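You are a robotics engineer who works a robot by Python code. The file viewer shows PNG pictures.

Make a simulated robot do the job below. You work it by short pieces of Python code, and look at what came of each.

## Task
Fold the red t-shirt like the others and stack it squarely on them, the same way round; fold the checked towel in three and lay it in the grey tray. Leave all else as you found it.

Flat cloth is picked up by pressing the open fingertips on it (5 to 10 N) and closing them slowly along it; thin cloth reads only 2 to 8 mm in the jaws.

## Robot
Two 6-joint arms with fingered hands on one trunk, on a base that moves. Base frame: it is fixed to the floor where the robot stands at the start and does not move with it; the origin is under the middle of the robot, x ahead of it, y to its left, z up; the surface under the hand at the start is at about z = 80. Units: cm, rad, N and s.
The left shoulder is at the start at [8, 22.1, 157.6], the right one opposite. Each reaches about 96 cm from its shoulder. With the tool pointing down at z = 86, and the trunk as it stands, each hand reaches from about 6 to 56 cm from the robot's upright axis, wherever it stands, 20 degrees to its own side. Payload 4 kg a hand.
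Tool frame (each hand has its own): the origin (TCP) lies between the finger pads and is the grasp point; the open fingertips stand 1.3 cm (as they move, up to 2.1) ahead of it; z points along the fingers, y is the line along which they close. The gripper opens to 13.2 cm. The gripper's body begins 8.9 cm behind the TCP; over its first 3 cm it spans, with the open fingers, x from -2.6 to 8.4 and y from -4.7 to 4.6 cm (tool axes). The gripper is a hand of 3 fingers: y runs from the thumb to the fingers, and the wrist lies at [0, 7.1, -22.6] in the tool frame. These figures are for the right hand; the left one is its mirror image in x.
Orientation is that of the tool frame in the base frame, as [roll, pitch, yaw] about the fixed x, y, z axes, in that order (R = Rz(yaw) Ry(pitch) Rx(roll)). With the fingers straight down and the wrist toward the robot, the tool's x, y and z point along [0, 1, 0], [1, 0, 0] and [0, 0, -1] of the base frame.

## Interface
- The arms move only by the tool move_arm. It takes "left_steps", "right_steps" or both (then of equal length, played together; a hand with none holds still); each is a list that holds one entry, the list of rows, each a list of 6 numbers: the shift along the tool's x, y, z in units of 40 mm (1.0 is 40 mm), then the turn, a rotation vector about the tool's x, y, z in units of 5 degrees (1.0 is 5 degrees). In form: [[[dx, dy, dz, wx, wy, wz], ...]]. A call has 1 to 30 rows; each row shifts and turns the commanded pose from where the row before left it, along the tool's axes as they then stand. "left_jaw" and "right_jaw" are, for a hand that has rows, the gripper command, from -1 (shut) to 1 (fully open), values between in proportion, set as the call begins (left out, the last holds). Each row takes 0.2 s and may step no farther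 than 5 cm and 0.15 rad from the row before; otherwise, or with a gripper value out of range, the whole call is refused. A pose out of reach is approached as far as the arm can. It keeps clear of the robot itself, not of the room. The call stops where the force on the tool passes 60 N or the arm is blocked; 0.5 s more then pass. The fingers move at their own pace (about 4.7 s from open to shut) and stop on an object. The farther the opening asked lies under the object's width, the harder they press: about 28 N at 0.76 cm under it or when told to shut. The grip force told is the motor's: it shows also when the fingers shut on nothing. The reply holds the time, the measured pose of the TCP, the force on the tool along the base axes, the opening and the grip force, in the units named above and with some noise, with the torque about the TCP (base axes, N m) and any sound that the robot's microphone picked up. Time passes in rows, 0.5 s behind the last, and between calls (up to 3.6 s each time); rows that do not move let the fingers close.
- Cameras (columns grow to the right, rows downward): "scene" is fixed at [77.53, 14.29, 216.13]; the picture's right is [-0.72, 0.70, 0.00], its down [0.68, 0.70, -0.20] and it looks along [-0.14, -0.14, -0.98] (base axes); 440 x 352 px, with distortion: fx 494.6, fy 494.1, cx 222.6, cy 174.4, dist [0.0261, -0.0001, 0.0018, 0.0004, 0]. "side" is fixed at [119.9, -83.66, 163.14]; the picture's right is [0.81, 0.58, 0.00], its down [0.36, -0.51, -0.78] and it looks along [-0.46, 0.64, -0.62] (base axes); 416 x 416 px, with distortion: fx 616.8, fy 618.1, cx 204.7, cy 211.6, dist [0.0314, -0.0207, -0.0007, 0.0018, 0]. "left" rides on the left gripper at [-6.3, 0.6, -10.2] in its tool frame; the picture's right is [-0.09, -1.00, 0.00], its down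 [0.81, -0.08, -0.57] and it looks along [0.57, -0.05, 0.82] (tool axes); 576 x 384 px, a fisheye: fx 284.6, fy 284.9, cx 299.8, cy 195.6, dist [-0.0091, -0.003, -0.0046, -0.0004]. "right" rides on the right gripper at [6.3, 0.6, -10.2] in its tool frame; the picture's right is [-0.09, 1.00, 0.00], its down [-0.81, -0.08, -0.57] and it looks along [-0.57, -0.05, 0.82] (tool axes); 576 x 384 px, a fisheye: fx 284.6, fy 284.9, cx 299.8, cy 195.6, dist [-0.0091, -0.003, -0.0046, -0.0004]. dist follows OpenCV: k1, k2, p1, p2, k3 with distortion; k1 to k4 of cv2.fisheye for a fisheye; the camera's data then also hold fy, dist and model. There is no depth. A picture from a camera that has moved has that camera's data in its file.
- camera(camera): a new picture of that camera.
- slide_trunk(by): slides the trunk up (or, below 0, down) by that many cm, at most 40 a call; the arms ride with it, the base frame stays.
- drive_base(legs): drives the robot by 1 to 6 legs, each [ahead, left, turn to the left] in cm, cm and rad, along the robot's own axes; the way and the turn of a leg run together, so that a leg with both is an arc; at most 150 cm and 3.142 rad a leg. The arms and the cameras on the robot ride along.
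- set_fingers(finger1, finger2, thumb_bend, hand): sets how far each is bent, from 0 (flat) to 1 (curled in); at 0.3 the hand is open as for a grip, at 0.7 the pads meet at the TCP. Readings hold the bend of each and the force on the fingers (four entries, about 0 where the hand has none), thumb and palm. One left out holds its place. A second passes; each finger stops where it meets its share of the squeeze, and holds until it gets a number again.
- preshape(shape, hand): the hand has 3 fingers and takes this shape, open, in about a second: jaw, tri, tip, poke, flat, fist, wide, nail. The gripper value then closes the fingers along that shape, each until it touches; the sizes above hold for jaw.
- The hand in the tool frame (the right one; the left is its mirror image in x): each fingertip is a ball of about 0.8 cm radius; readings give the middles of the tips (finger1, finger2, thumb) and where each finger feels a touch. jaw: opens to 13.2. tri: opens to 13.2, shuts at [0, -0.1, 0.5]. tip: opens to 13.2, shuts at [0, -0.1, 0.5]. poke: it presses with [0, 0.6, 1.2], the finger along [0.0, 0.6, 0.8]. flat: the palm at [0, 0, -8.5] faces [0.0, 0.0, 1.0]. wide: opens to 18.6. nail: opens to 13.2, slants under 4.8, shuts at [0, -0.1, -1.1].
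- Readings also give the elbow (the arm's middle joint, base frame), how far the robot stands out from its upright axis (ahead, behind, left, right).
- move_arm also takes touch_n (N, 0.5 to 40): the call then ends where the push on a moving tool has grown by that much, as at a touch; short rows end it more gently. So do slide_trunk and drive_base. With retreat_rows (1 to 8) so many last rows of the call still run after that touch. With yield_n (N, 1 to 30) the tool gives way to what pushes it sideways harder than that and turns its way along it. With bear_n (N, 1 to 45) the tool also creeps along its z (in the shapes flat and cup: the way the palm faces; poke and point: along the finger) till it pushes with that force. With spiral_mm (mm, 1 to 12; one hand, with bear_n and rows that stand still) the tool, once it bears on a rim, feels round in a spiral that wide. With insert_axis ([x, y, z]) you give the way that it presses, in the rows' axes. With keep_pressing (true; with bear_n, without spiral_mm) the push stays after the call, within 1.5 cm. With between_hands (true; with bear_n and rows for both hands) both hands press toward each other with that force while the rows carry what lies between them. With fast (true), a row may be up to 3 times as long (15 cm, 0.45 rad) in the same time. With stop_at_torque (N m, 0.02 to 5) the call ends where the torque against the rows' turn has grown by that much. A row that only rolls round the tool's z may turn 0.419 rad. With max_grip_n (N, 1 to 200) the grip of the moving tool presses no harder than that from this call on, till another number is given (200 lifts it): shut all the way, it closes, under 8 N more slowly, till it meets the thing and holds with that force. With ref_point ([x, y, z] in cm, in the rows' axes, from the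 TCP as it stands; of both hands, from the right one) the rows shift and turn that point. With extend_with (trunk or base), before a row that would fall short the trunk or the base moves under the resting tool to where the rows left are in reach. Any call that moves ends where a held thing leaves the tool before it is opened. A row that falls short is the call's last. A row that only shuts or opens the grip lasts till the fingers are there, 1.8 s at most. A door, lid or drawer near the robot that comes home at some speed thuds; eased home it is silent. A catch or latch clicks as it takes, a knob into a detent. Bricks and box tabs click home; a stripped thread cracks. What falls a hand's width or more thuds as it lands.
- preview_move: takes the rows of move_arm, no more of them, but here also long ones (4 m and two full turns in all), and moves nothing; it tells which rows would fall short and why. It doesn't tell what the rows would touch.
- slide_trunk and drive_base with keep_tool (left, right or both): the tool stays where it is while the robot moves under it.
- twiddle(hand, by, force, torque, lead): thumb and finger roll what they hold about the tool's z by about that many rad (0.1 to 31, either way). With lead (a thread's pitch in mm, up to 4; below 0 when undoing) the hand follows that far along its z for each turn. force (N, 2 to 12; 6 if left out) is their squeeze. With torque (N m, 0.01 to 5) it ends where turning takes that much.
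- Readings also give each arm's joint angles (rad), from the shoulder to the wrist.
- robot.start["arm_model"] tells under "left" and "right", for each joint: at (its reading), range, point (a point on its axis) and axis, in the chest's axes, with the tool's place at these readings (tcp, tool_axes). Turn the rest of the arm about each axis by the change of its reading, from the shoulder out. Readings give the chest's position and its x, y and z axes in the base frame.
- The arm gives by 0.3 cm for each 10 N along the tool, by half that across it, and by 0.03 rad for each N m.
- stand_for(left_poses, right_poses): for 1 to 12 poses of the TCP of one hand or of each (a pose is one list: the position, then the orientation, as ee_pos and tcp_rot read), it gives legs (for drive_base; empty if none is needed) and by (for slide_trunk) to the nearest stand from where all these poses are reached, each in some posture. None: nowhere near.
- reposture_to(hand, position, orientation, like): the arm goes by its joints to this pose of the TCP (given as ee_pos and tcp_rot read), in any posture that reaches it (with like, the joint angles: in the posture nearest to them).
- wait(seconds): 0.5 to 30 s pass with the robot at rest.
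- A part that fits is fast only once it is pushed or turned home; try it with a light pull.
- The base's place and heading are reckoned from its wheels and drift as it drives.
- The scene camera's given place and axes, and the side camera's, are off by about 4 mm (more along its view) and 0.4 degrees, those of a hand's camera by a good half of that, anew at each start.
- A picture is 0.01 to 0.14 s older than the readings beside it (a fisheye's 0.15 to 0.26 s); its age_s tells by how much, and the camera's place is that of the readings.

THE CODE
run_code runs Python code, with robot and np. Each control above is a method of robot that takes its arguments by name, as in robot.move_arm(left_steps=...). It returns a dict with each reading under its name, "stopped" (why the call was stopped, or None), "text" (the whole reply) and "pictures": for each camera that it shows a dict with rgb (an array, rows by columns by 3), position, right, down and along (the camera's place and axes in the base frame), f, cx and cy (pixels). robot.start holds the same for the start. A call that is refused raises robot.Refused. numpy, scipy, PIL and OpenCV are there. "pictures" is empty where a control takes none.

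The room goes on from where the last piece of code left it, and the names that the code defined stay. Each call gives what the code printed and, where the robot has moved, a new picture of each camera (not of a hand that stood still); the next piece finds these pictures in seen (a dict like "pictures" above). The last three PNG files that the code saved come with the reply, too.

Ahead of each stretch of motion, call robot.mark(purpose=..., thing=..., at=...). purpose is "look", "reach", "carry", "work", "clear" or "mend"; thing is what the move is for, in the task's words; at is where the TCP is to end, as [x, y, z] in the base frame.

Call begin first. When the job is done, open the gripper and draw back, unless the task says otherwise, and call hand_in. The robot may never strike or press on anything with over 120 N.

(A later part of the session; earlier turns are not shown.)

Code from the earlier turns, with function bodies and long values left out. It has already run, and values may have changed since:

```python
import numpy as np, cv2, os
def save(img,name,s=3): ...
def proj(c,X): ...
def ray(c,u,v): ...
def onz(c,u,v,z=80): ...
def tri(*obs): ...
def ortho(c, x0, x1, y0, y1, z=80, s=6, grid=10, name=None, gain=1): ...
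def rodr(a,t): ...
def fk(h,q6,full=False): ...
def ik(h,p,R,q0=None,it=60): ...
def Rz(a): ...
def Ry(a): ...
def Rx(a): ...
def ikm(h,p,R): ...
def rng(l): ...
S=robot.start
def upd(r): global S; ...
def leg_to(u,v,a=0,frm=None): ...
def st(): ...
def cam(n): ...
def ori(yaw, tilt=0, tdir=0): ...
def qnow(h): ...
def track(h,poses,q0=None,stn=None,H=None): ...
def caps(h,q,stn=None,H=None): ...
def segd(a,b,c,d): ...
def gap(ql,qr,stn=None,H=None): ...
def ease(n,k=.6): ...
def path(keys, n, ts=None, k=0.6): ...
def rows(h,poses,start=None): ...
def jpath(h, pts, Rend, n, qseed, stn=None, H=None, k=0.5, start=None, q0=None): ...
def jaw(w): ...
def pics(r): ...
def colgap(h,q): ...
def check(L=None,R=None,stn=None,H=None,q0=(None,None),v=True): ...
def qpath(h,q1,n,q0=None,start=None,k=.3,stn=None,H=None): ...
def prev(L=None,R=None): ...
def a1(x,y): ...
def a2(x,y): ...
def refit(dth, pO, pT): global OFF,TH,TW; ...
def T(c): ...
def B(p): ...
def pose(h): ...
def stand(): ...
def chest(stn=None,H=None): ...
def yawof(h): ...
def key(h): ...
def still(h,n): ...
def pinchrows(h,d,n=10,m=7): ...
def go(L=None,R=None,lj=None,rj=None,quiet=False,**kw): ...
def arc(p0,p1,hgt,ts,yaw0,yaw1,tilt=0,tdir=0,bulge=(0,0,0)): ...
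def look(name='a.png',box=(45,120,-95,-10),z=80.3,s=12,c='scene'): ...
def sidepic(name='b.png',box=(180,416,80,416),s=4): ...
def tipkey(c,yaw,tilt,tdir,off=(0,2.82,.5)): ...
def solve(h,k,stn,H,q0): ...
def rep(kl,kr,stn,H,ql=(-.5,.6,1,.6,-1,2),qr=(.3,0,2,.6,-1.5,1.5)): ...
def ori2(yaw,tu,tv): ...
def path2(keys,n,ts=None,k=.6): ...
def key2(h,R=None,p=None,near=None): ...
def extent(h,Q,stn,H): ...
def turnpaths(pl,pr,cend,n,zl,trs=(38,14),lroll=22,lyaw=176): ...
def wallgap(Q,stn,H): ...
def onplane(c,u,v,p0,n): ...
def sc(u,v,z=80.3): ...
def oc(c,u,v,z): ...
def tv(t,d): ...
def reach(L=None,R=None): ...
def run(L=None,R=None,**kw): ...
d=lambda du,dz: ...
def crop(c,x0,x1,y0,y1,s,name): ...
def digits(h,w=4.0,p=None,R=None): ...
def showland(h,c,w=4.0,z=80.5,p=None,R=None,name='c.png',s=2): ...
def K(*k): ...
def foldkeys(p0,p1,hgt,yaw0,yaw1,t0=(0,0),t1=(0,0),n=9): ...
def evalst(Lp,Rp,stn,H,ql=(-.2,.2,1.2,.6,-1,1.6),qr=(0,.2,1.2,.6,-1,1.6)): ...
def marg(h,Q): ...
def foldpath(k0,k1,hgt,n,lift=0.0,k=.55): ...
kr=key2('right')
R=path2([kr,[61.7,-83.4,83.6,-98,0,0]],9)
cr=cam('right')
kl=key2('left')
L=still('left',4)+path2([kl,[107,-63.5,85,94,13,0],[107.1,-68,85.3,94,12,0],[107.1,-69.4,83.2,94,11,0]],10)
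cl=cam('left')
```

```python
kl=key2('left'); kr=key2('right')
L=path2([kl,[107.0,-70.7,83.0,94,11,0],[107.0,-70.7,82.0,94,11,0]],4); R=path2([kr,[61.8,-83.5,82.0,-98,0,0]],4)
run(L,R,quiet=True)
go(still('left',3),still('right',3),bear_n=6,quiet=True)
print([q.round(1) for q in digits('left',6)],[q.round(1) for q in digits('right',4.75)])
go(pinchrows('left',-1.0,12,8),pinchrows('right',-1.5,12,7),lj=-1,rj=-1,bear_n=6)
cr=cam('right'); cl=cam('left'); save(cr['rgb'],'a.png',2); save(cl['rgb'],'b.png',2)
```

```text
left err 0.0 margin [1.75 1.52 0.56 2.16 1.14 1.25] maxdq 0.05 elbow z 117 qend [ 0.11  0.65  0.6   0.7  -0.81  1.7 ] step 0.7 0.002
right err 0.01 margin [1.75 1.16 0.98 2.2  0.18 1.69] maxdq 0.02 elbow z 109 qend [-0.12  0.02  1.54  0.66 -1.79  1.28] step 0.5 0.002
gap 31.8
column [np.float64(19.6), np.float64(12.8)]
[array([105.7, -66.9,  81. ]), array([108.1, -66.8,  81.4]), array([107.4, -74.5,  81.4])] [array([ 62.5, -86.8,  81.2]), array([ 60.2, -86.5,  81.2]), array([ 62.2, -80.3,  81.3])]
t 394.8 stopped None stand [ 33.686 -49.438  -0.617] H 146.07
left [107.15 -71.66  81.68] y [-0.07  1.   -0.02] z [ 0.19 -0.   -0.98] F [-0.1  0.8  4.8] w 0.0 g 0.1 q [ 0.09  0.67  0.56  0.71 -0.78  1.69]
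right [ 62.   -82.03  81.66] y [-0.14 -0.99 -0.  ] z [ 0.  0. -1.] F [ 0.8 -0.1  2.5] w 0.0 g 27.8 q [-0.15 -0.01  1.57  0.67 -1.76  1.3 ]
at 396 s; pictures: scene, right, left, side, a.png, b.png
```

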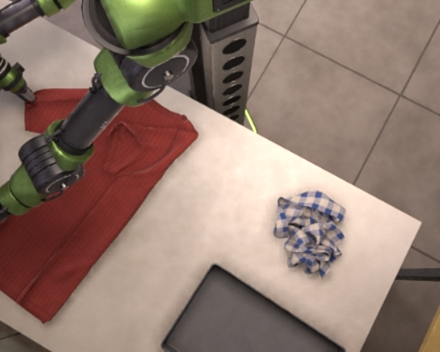

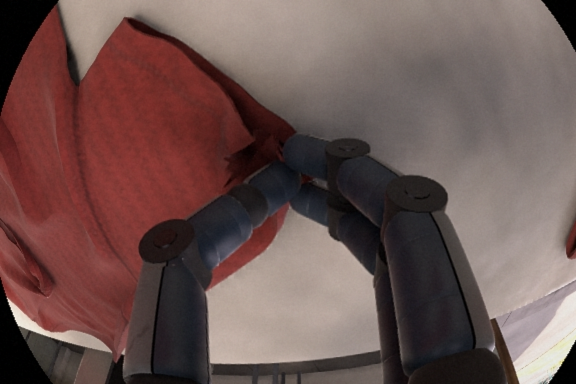

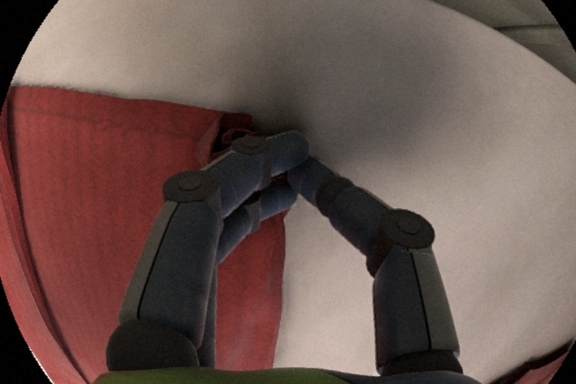

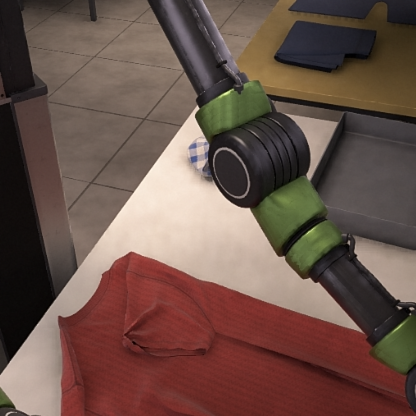

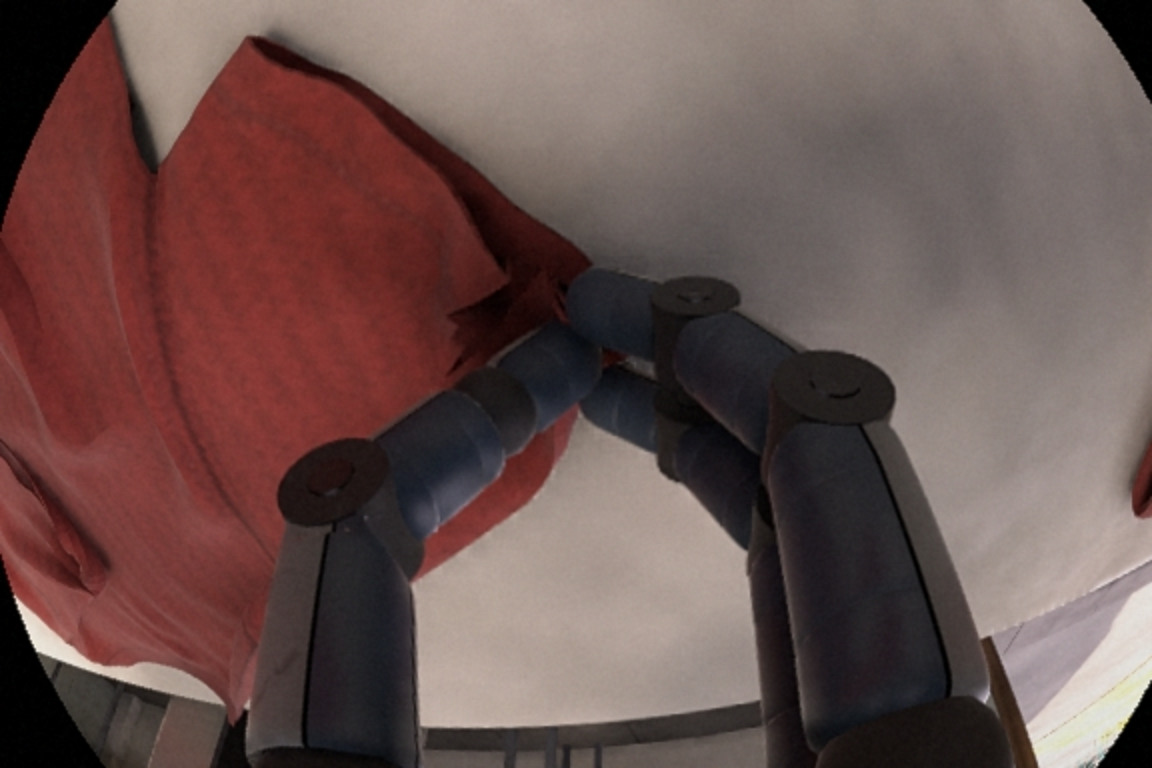

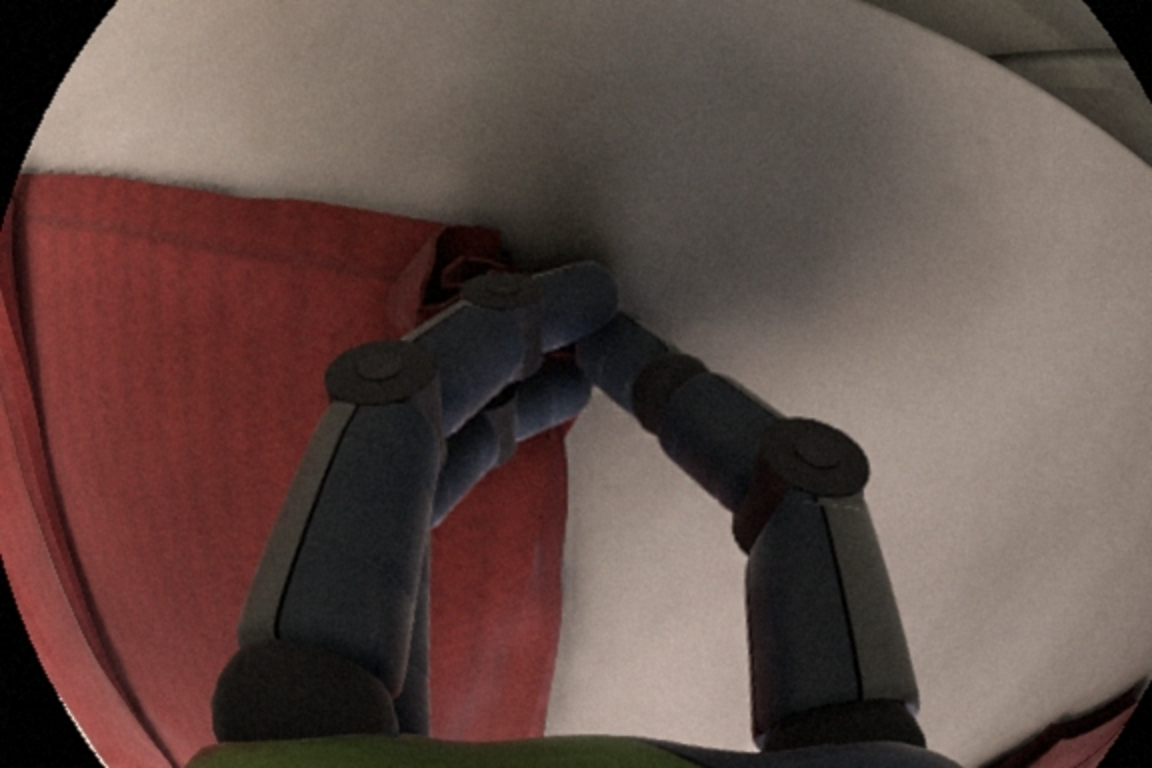

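```python
look('a.png',(30,120,-95,-5),80.8,11)
cl=cam('left'); crop(cl,170,350,90,250,7,'b.png')
r=upd(robot.wait(seconds=0.5)); st()
print([l for l in S['text'].split('\n') if l.startswith('left_f') or l.startswith('left_b')])
```

```text
t 396.1 stopped None stand [ 33.686 -49.438  -0.617] H 146.06
left [107.15 -71.65  81.59] y [-0.07  1.   -0.02] z [ 0.19 -0.   -0.98] F [0.3 0.2 1.7] w 0.0 g 28.8 q [ 0.1   0.67  0.56  0.72 -0.78  1.69]
right [ 62.01 -82.04  81.65] y [-0.14 -0.99 -0.  ] z [ 0.  0. -1.] F [0.1 0.1 3.4] w 0.0 g 27.9 q [-0.15 -0.01  1.57  0.67 -1.76  1.3 ]
['left_finger_force: 28.8', 'left_bend: [0.74, 0.73, 0.7]', 'left_finger forces: [0.0, 0.0, 0.0, 0.0, 0.1, 0.0]', 'left_fingertips: [[-1.18, -0.25, 0.37], [1.14, 0.12, 0.36], [0.0, 0.15, 0.19]]']
at 396 s; pictures: scene, side, a.png, b.png
```

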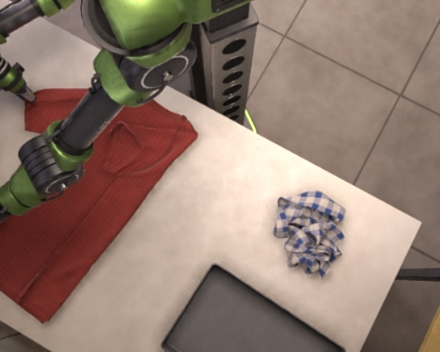

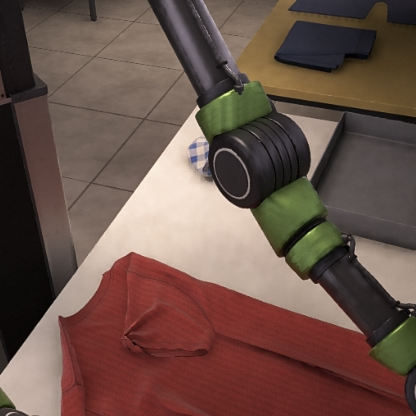

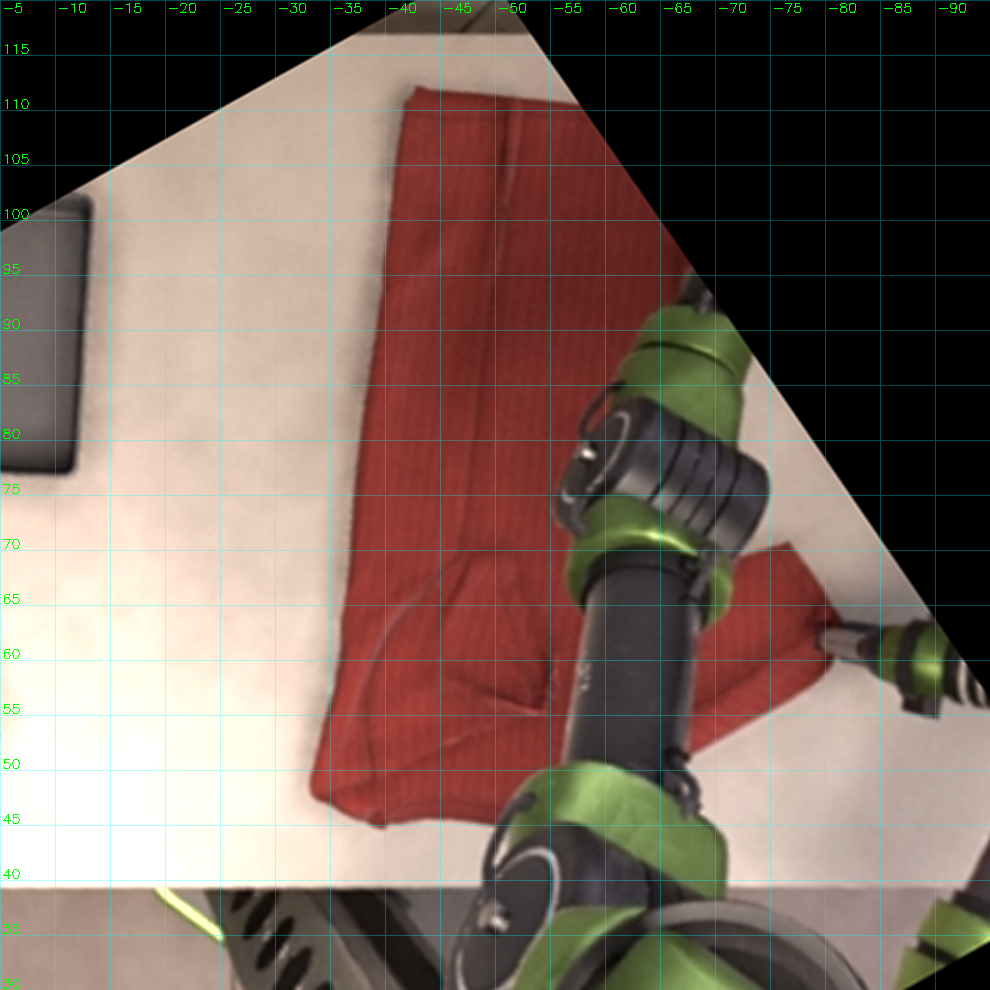

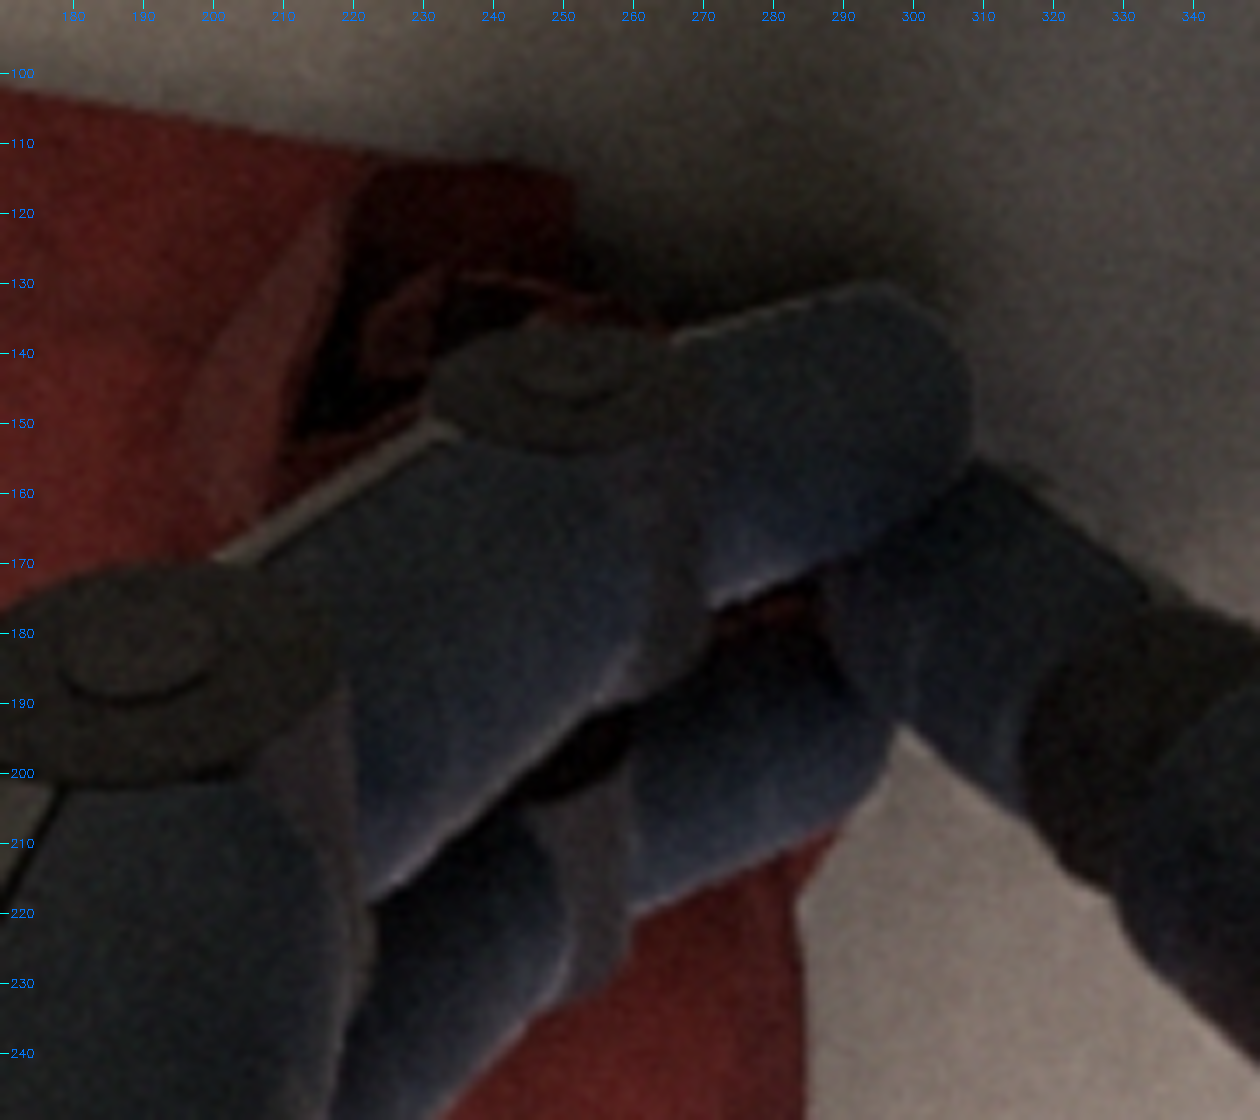

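```python
kl=key2('left'); kr=key2('right')
L=path2([kl,[107,-71.7,85,94,12,0],[106.8,-72,88.5,94,15,0]],7); R=path2([kr,[61,-82,86,-100,0,0]],7)
robot.mark(purpose='work',thing='red t-shirt',at=B([106.8,-72,88.5]))
run(L,R)
cr=cam('right'); cl=cam('left'); save(cr['rgb'],'a.png',2); save(cl['rgb'],'b.png',2)
look('c.png',(30,120,-95,-5),80.8,11)
```

```text
left err 0.01 margin [1.77 1.48 0.5  2.15 1.05 1.1 ] maxdq 0.1 elbow z 116 qend [ 0.07  0.53  0.99  0.54 -0.96  1.9 ] step 1.3 0.017
right err 0.01 margin [1.72 1.12 0.85 2.17 0.15 1.59] maxdq 0.03 elbow z 108 qend [-0.14 -0.03  1.71  0.69 -1.85  1.41] step 0.9 0.007
gap 28.7
column [np.float64(18.7), np.float64(12.4)]
t 398.6 stopped None stand [ 33.686 -49.438  -0.617] H 146.07
left [106.75 -72.01  88.48] y [-0.06  1.   -0.02] z [ 0.26  0.   -0.96] F [ 0.2 -0.4  0.9] w 0.0 g 3.2 q [ 0.07  0.51  1.03  0.54 -0.98  1.91]
right [ 60.98 -81.99  85.85] y [-0.17 -0.98  0.  ] z [-0. -0. -1.] F [ 0.4 -0.2 -0.1] w 0.0 g 28.6 q [-0.14 -0.04  1.73  0.69 -1.85  1.41]
at 401 s; pictures: scene, right, left, side, a.png, b.png, c.png
```

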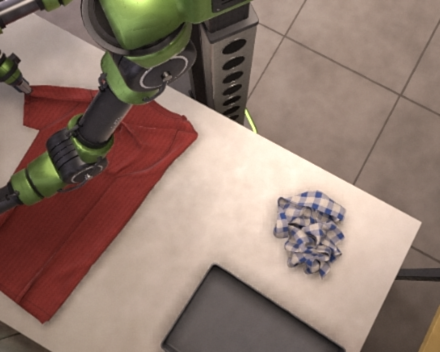

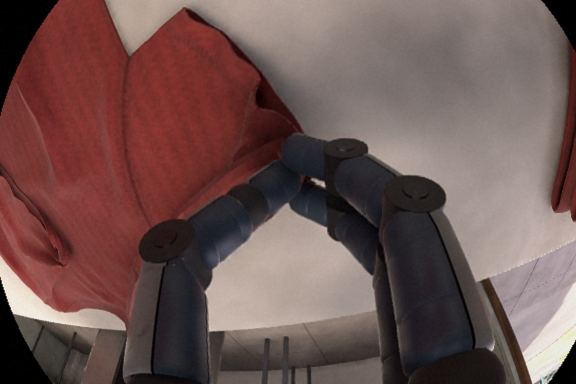

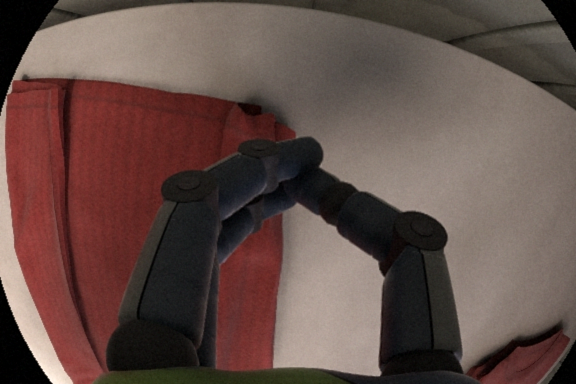

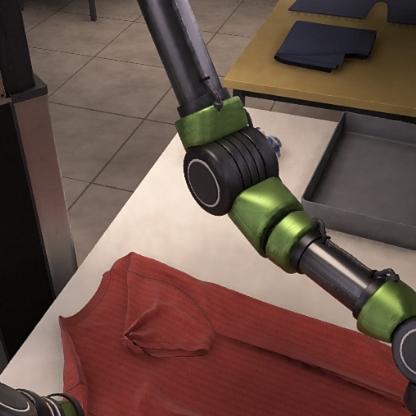

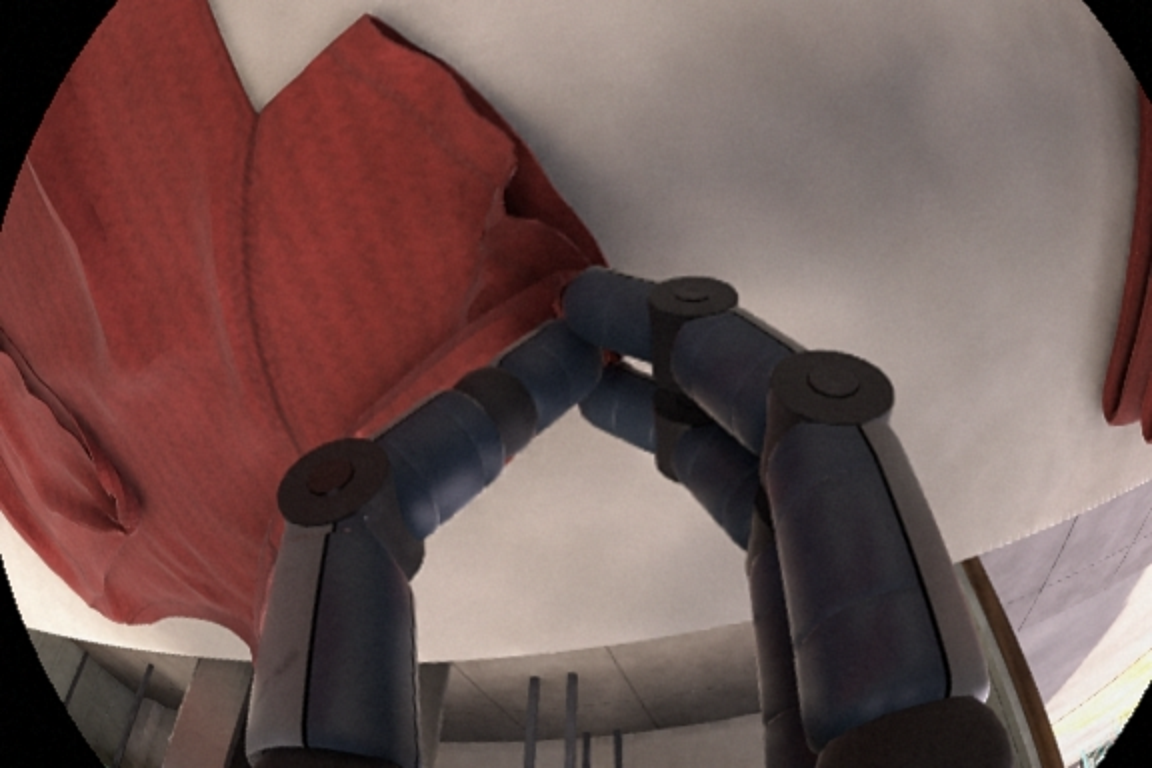

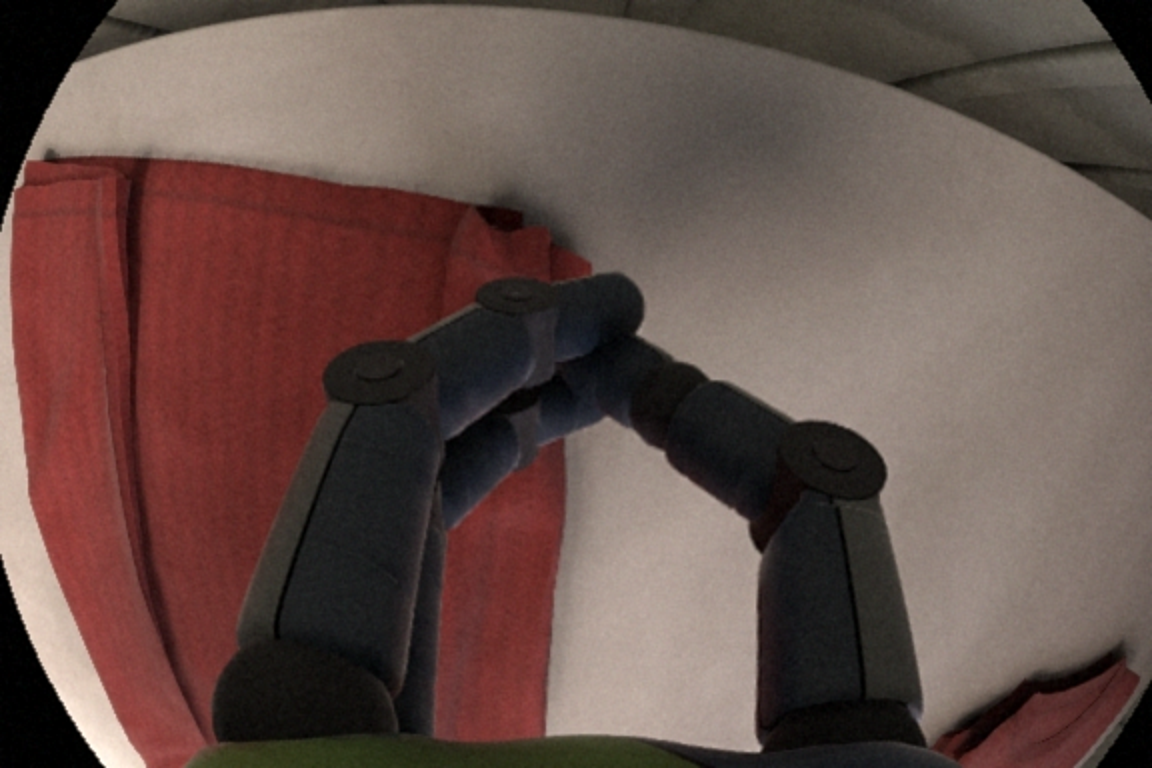

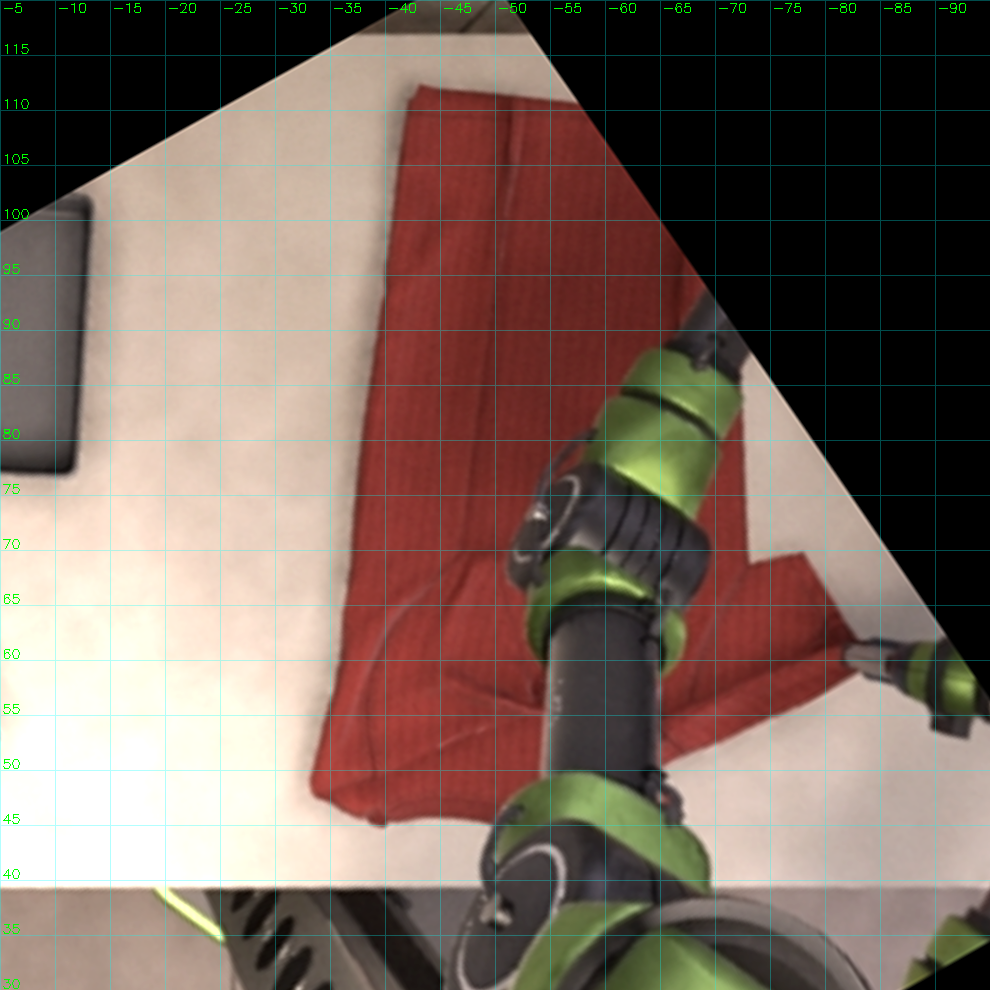

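```python
cl0=cl
kl=key2('left')
L=path2([kl,[106.6,-73.6,83.8,94,12,0]],7)
robot.mark(purpose='mend',thing='red t-shirt',at=B([106.6,-73.6,81.7]))
run(L,None,lj=jaw(4.6))
cl=cam('left'); showland('left',cl,4.6,80.7,name='b.png'); ortho(cl,95,115,-80,-60,80.8,40,5,'a.png'); print([q.round(1) for q in digits('left',4.6)])
crop(cl,130,330,80,240,6,'c.png')
```

```text
left err 0.0 margin [1.8  1.51 0.61 2.21 1.06 1.11] maxdq 0.07 elbow z 116 qend [ 0.06  0.65  0.64  0.65 -0.8   1.78] step 0.9 0.011
gap 28.6
column [np.float64(18.7)]
t 404.1 stopped None stand [ 33.686 -49.438  -0.617] H 146.07
left [106.63 -73.65  83.77] y [-0.07  1.   -0.01] z [ 0.2   0.   -0.98] F [-0.1 -0.2  0.9] w 4.71 g 0.0 q [ 0.06  0.63  0.69  0.63 -0.82  1.81]
right [ 60.95 -82.    85.89] y [-0.18 -0.98  0.  ] z [-0. -0. -1.] F [ 0.4 -0.2 -0.2] w 0.0 g 28.4 q [-0.14 -0.04  1.73  0.69 -1.85  1.41]
[array([105.3, -70.6,  83. ]), array([107.7, -70.4,  83.5]), array([106.9, -76.8,  83.4])]
at 404 s; pictures: scene, left, side, b.png, a.png, c.png
```

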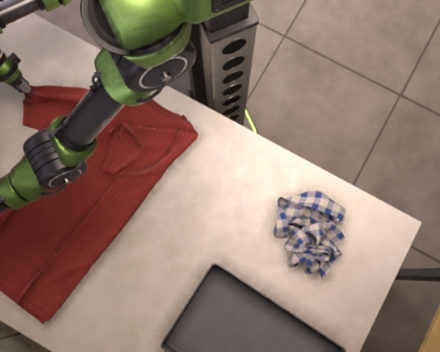

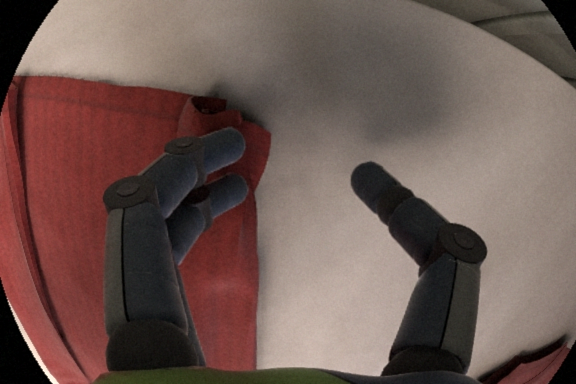

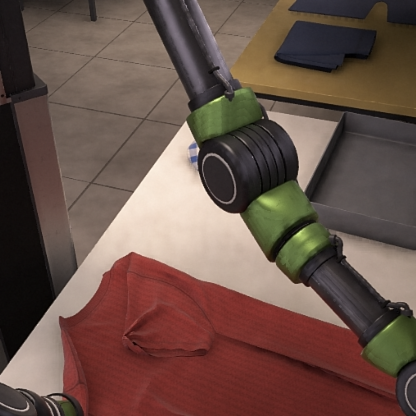

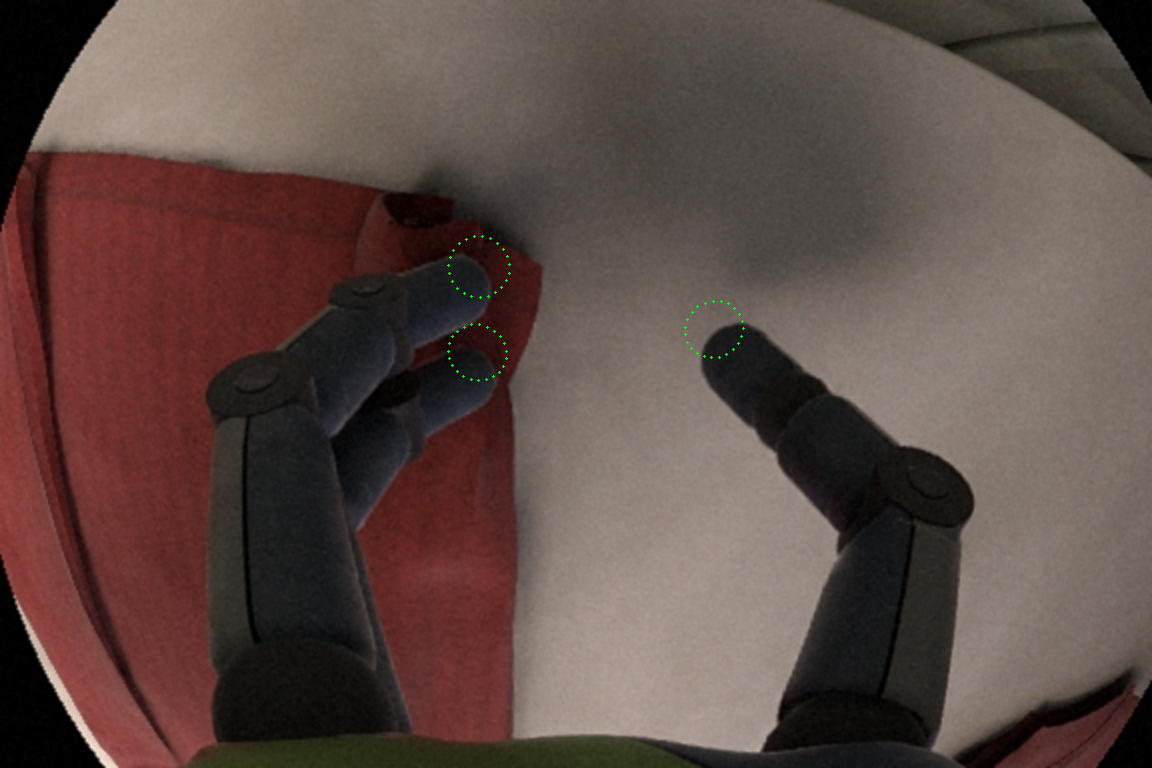

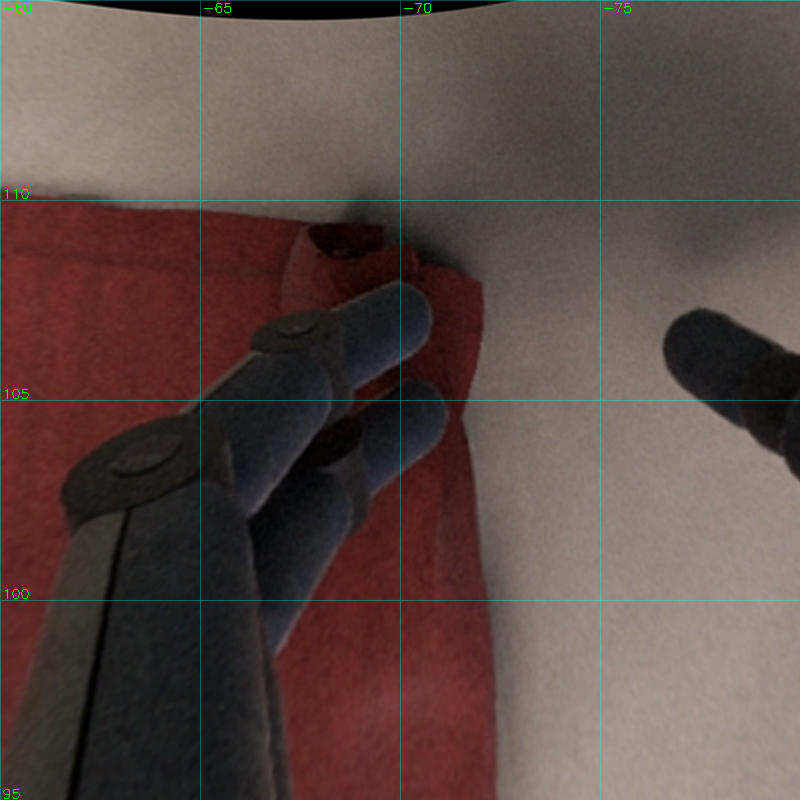

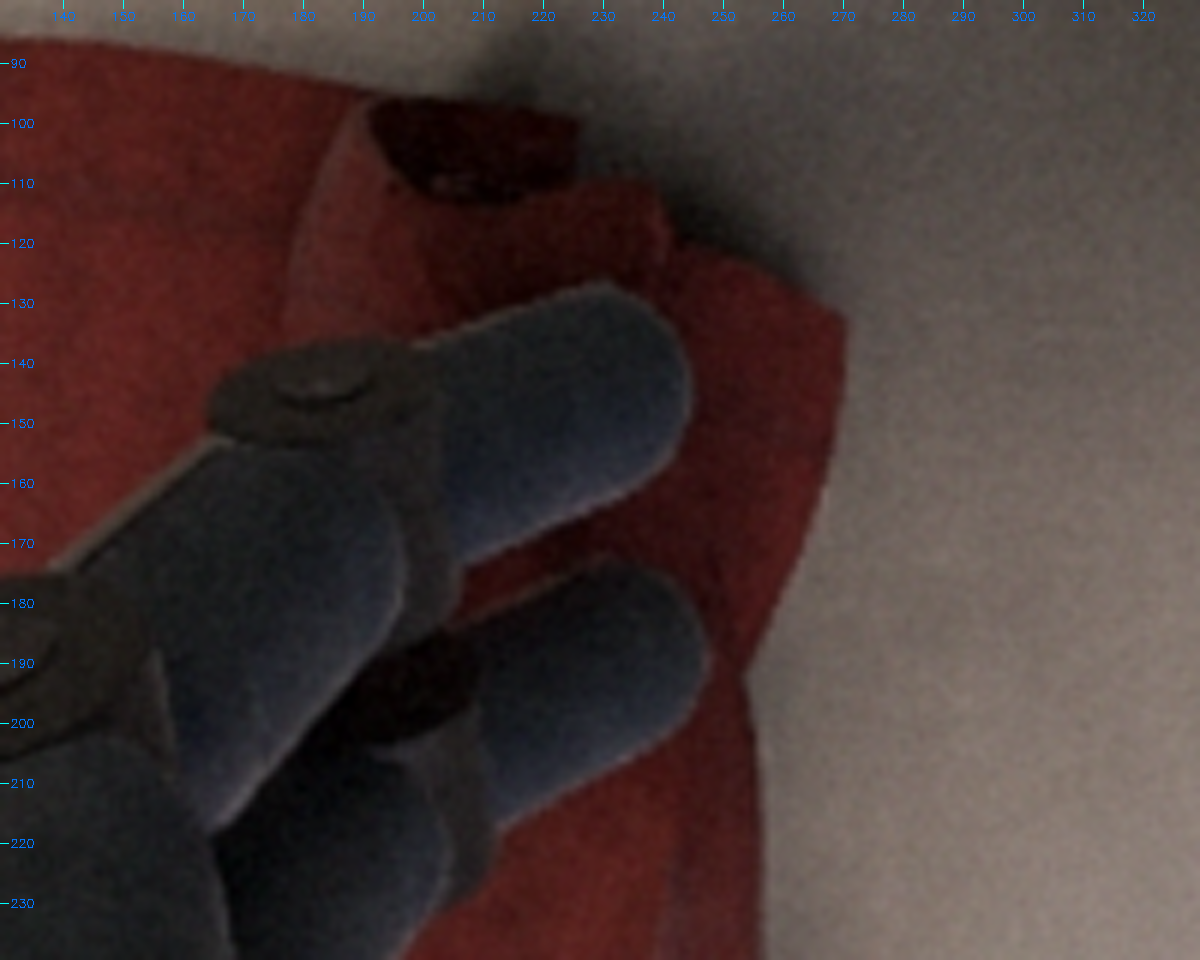

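```python
kl=key2('left')
L=path2([kl,[107.2,-73.5,82.35,96,9,10]],5)
run(L,None,quiet=True)
print([q.round(1) for q in digits('left',4.7)],S['left_wrist_force'])
p,R_=pose('left')
L=[(p+np.array([-.15,2.2,-.45])*min(1,(i+1)/7),R_) for i in range(11)]
go(L,None,lj=-1)
print([l for l in S['text'].split('\n') if l.startswith('left_f')])
cl=cam('left'); crop(cl,150,400,70,260,5,'a.png')
```

```text
left err 1.46 margin [1.82 1.29 0.18 2.24 1.22 1.07] maxdq 0.26 elbow z 120 qend [ 0.02  0.82  0.33  0.46 -0.71  1.94] step 0.4 0.047
gap 28.8
column [np.float64(20.1)]
[array([105.7, -70.4,  82.3]), array([108. , -70.1,  82.7]), array([107.5, -76.6,  81.9])] [0.4, -0.6, 0.4]
t 409.6 stopped None stand [ 33.686 -49.438  -0.617] H 146.07
left [106.89 -71.16  82.38] y [-0.11  0.99  0.11] z [ 0.17  0.13 -0.98] F [ 0.1 -1.1  0.7] w 0.0 g 27.9 q [ 0.06  0.7   0.56  0.5  -0.81  1.9 ]
right [ 60.95 -82.    85.9 ] y [-0.18 -0.98  0.  ] z [-0. -0. -1.] F [ 0.1 -0.8  0.1] w 0.0 g 28.1 q [-0.14 -0.04  1.73  0.69 -1.85  1.41]
['left_finger_force: 27.9', 'left_finger forces: [0.0, 0.1, 0.0, 0.0, 0.1, 0.0]', 'left_fingertips: [[-1.26, -0.1, 0.38], [1.19, -0.33, 0.41], [0.02, 0.22, 0.03]]']
at 410 s; pictures: scene, left, side, a.png
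```

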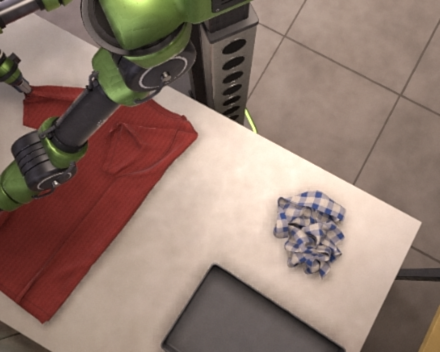

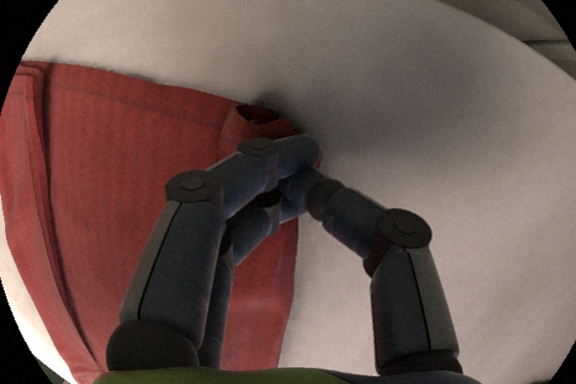

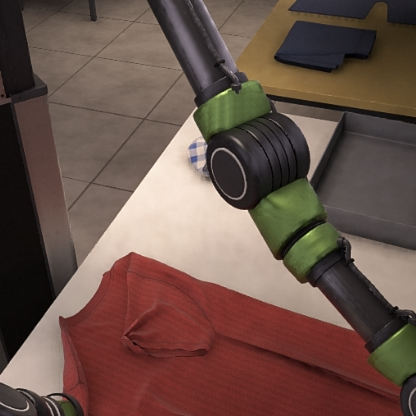

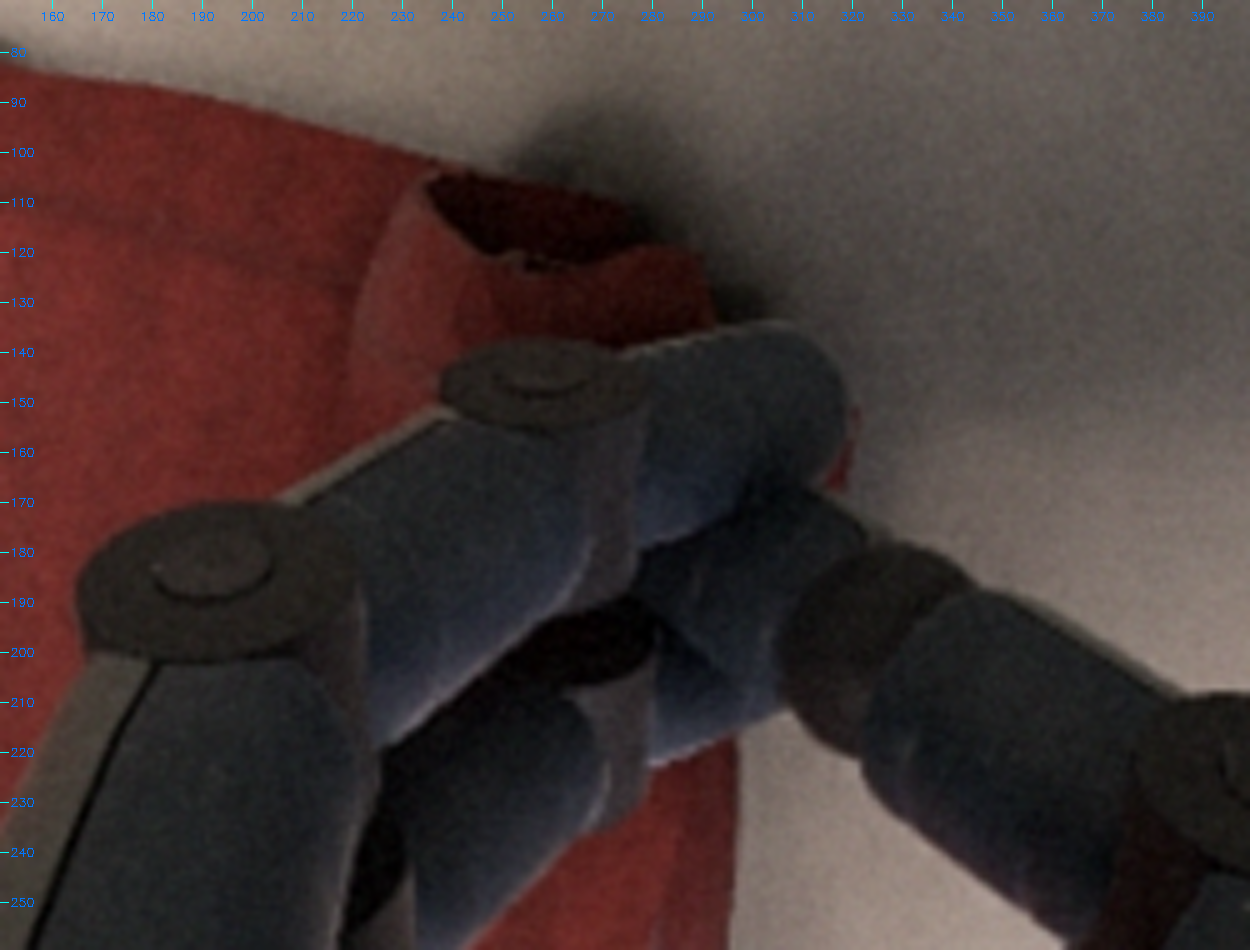

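```python
kl=key2('left')
L=path2([kl,[106.6,-72,83.4,95,12,2],[106.5,-73.1,83.0,94,12,0]],8)
run(L,None,lj=jaw(4.6),quiet=True)
kl=key2('left'); run(path2([kl,[106.5,-73.1,82.1,94,12,0]],2),None,quiet=True)
go(still('left',4),None,bear_n=7,quiet=True)
print([q.round(1) for q in digits('left',4.7)],S['left_wrist_force'])
go(pinchrows('left',2.1),None,lj=-1,bear_n=7)
print([l for l in S['text'].split('\n') if l.startswith('left_f')])
kl=key2('left'); L=path2([kl,[106.8,-70.5,87,94,15,0]],6); run(L,None)
cl=cam('left'); save(cl['rgb'],'a.png',2); look('c.png',(30,120,-95,-5),80.8,11)
```

```text
left err 0.02 margin [1.8  1.45 0.49 2.2  1.19 1.12] maxdq 0.06 elbow z 118 qend [ 0.06  0.65  0.62  0.67 -0.79  1.76] step 0.5 0.023
gap 28.8
column [np.float64(19.6)]
left err 0.01 margin [1.8  1.48 0.51 2.16 1.23 1.27] maxdq 0.05 elbow z 119 qend [ 0.06  0.68  0.54  0.7  -0.75  1.71] step 0.4 0.004
gap 28.8
column [np.float64(19.9)]
[array([105.3, -70.1,  81.3]), array([107.7, -69.9,  81.8]), array([106.9, -76.4,  81.8])] [-0.6, 0.3, 5.4]
t 419.2 stopped None stand [ 33.686 -49.438  -0.617] H 146.07
left [106.53 -71.04  81.95] y [-0.06  1.   -0.02] z [ 0.21 -0.01 -0.98] F [-0.1  1.   4.9] w 0.0 g 27.5 q [ 0.1   0.6   0.69  0.68 -0.82  1.72]
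right [ 60.94 -81.98  85.9 ] y [-0.18 -0.98  0.  ] z [-0. -0. -1.] F [ 0.3 -0.8  0.2] w 0.0 g 27.7 q [-0.14 -0.04  1.73  0.69 -1.85  1.41]
['left_finger_force: 27.5', 'left_finger forces: [0.0, 0.1, 0.0, 0.0, 0.1, 0.1]', 'left_fingertips: [[-1.23, 0.23, 0.36], [1.2, 0.32, 0.49], [0.08, -0.16, 0.3]]']
left err 0.02 margin [1.77 1.56 0.65 2.18 1.06 1.15] maxdq 0.08 elbow z 115 qend [ 0.1   0.51  0.98  0.57 -0.94  1.86] step 1.1 0.012
gap 29.1
column [np.float64(18.6)]
t 422.3 stopped None stand [ 33.686 -49.438  -0.617] H 146.07
left [106.77 -70.55  86.7 ] y [-0.07  1.   -0.02] z [ 0.26  0.   -0.97] F [ 0.4 -0.5  0.9] w 0.0 g 3.2 q [ 0.09  0.49  1.    0.56 -0.95  1.87]
right [ 60.95 -82.    85.9 ] y [-0.18 -0.98  0.  ] z [-0. -0. -1.] F [ 0.2 -0.9 -0.1] w 0.0 g 28.2 q [-0.14 -0.04  1.73  0.69 -1.85  1.41]
at 422 s; pictures: scene, left, side, a.png, c.png
```

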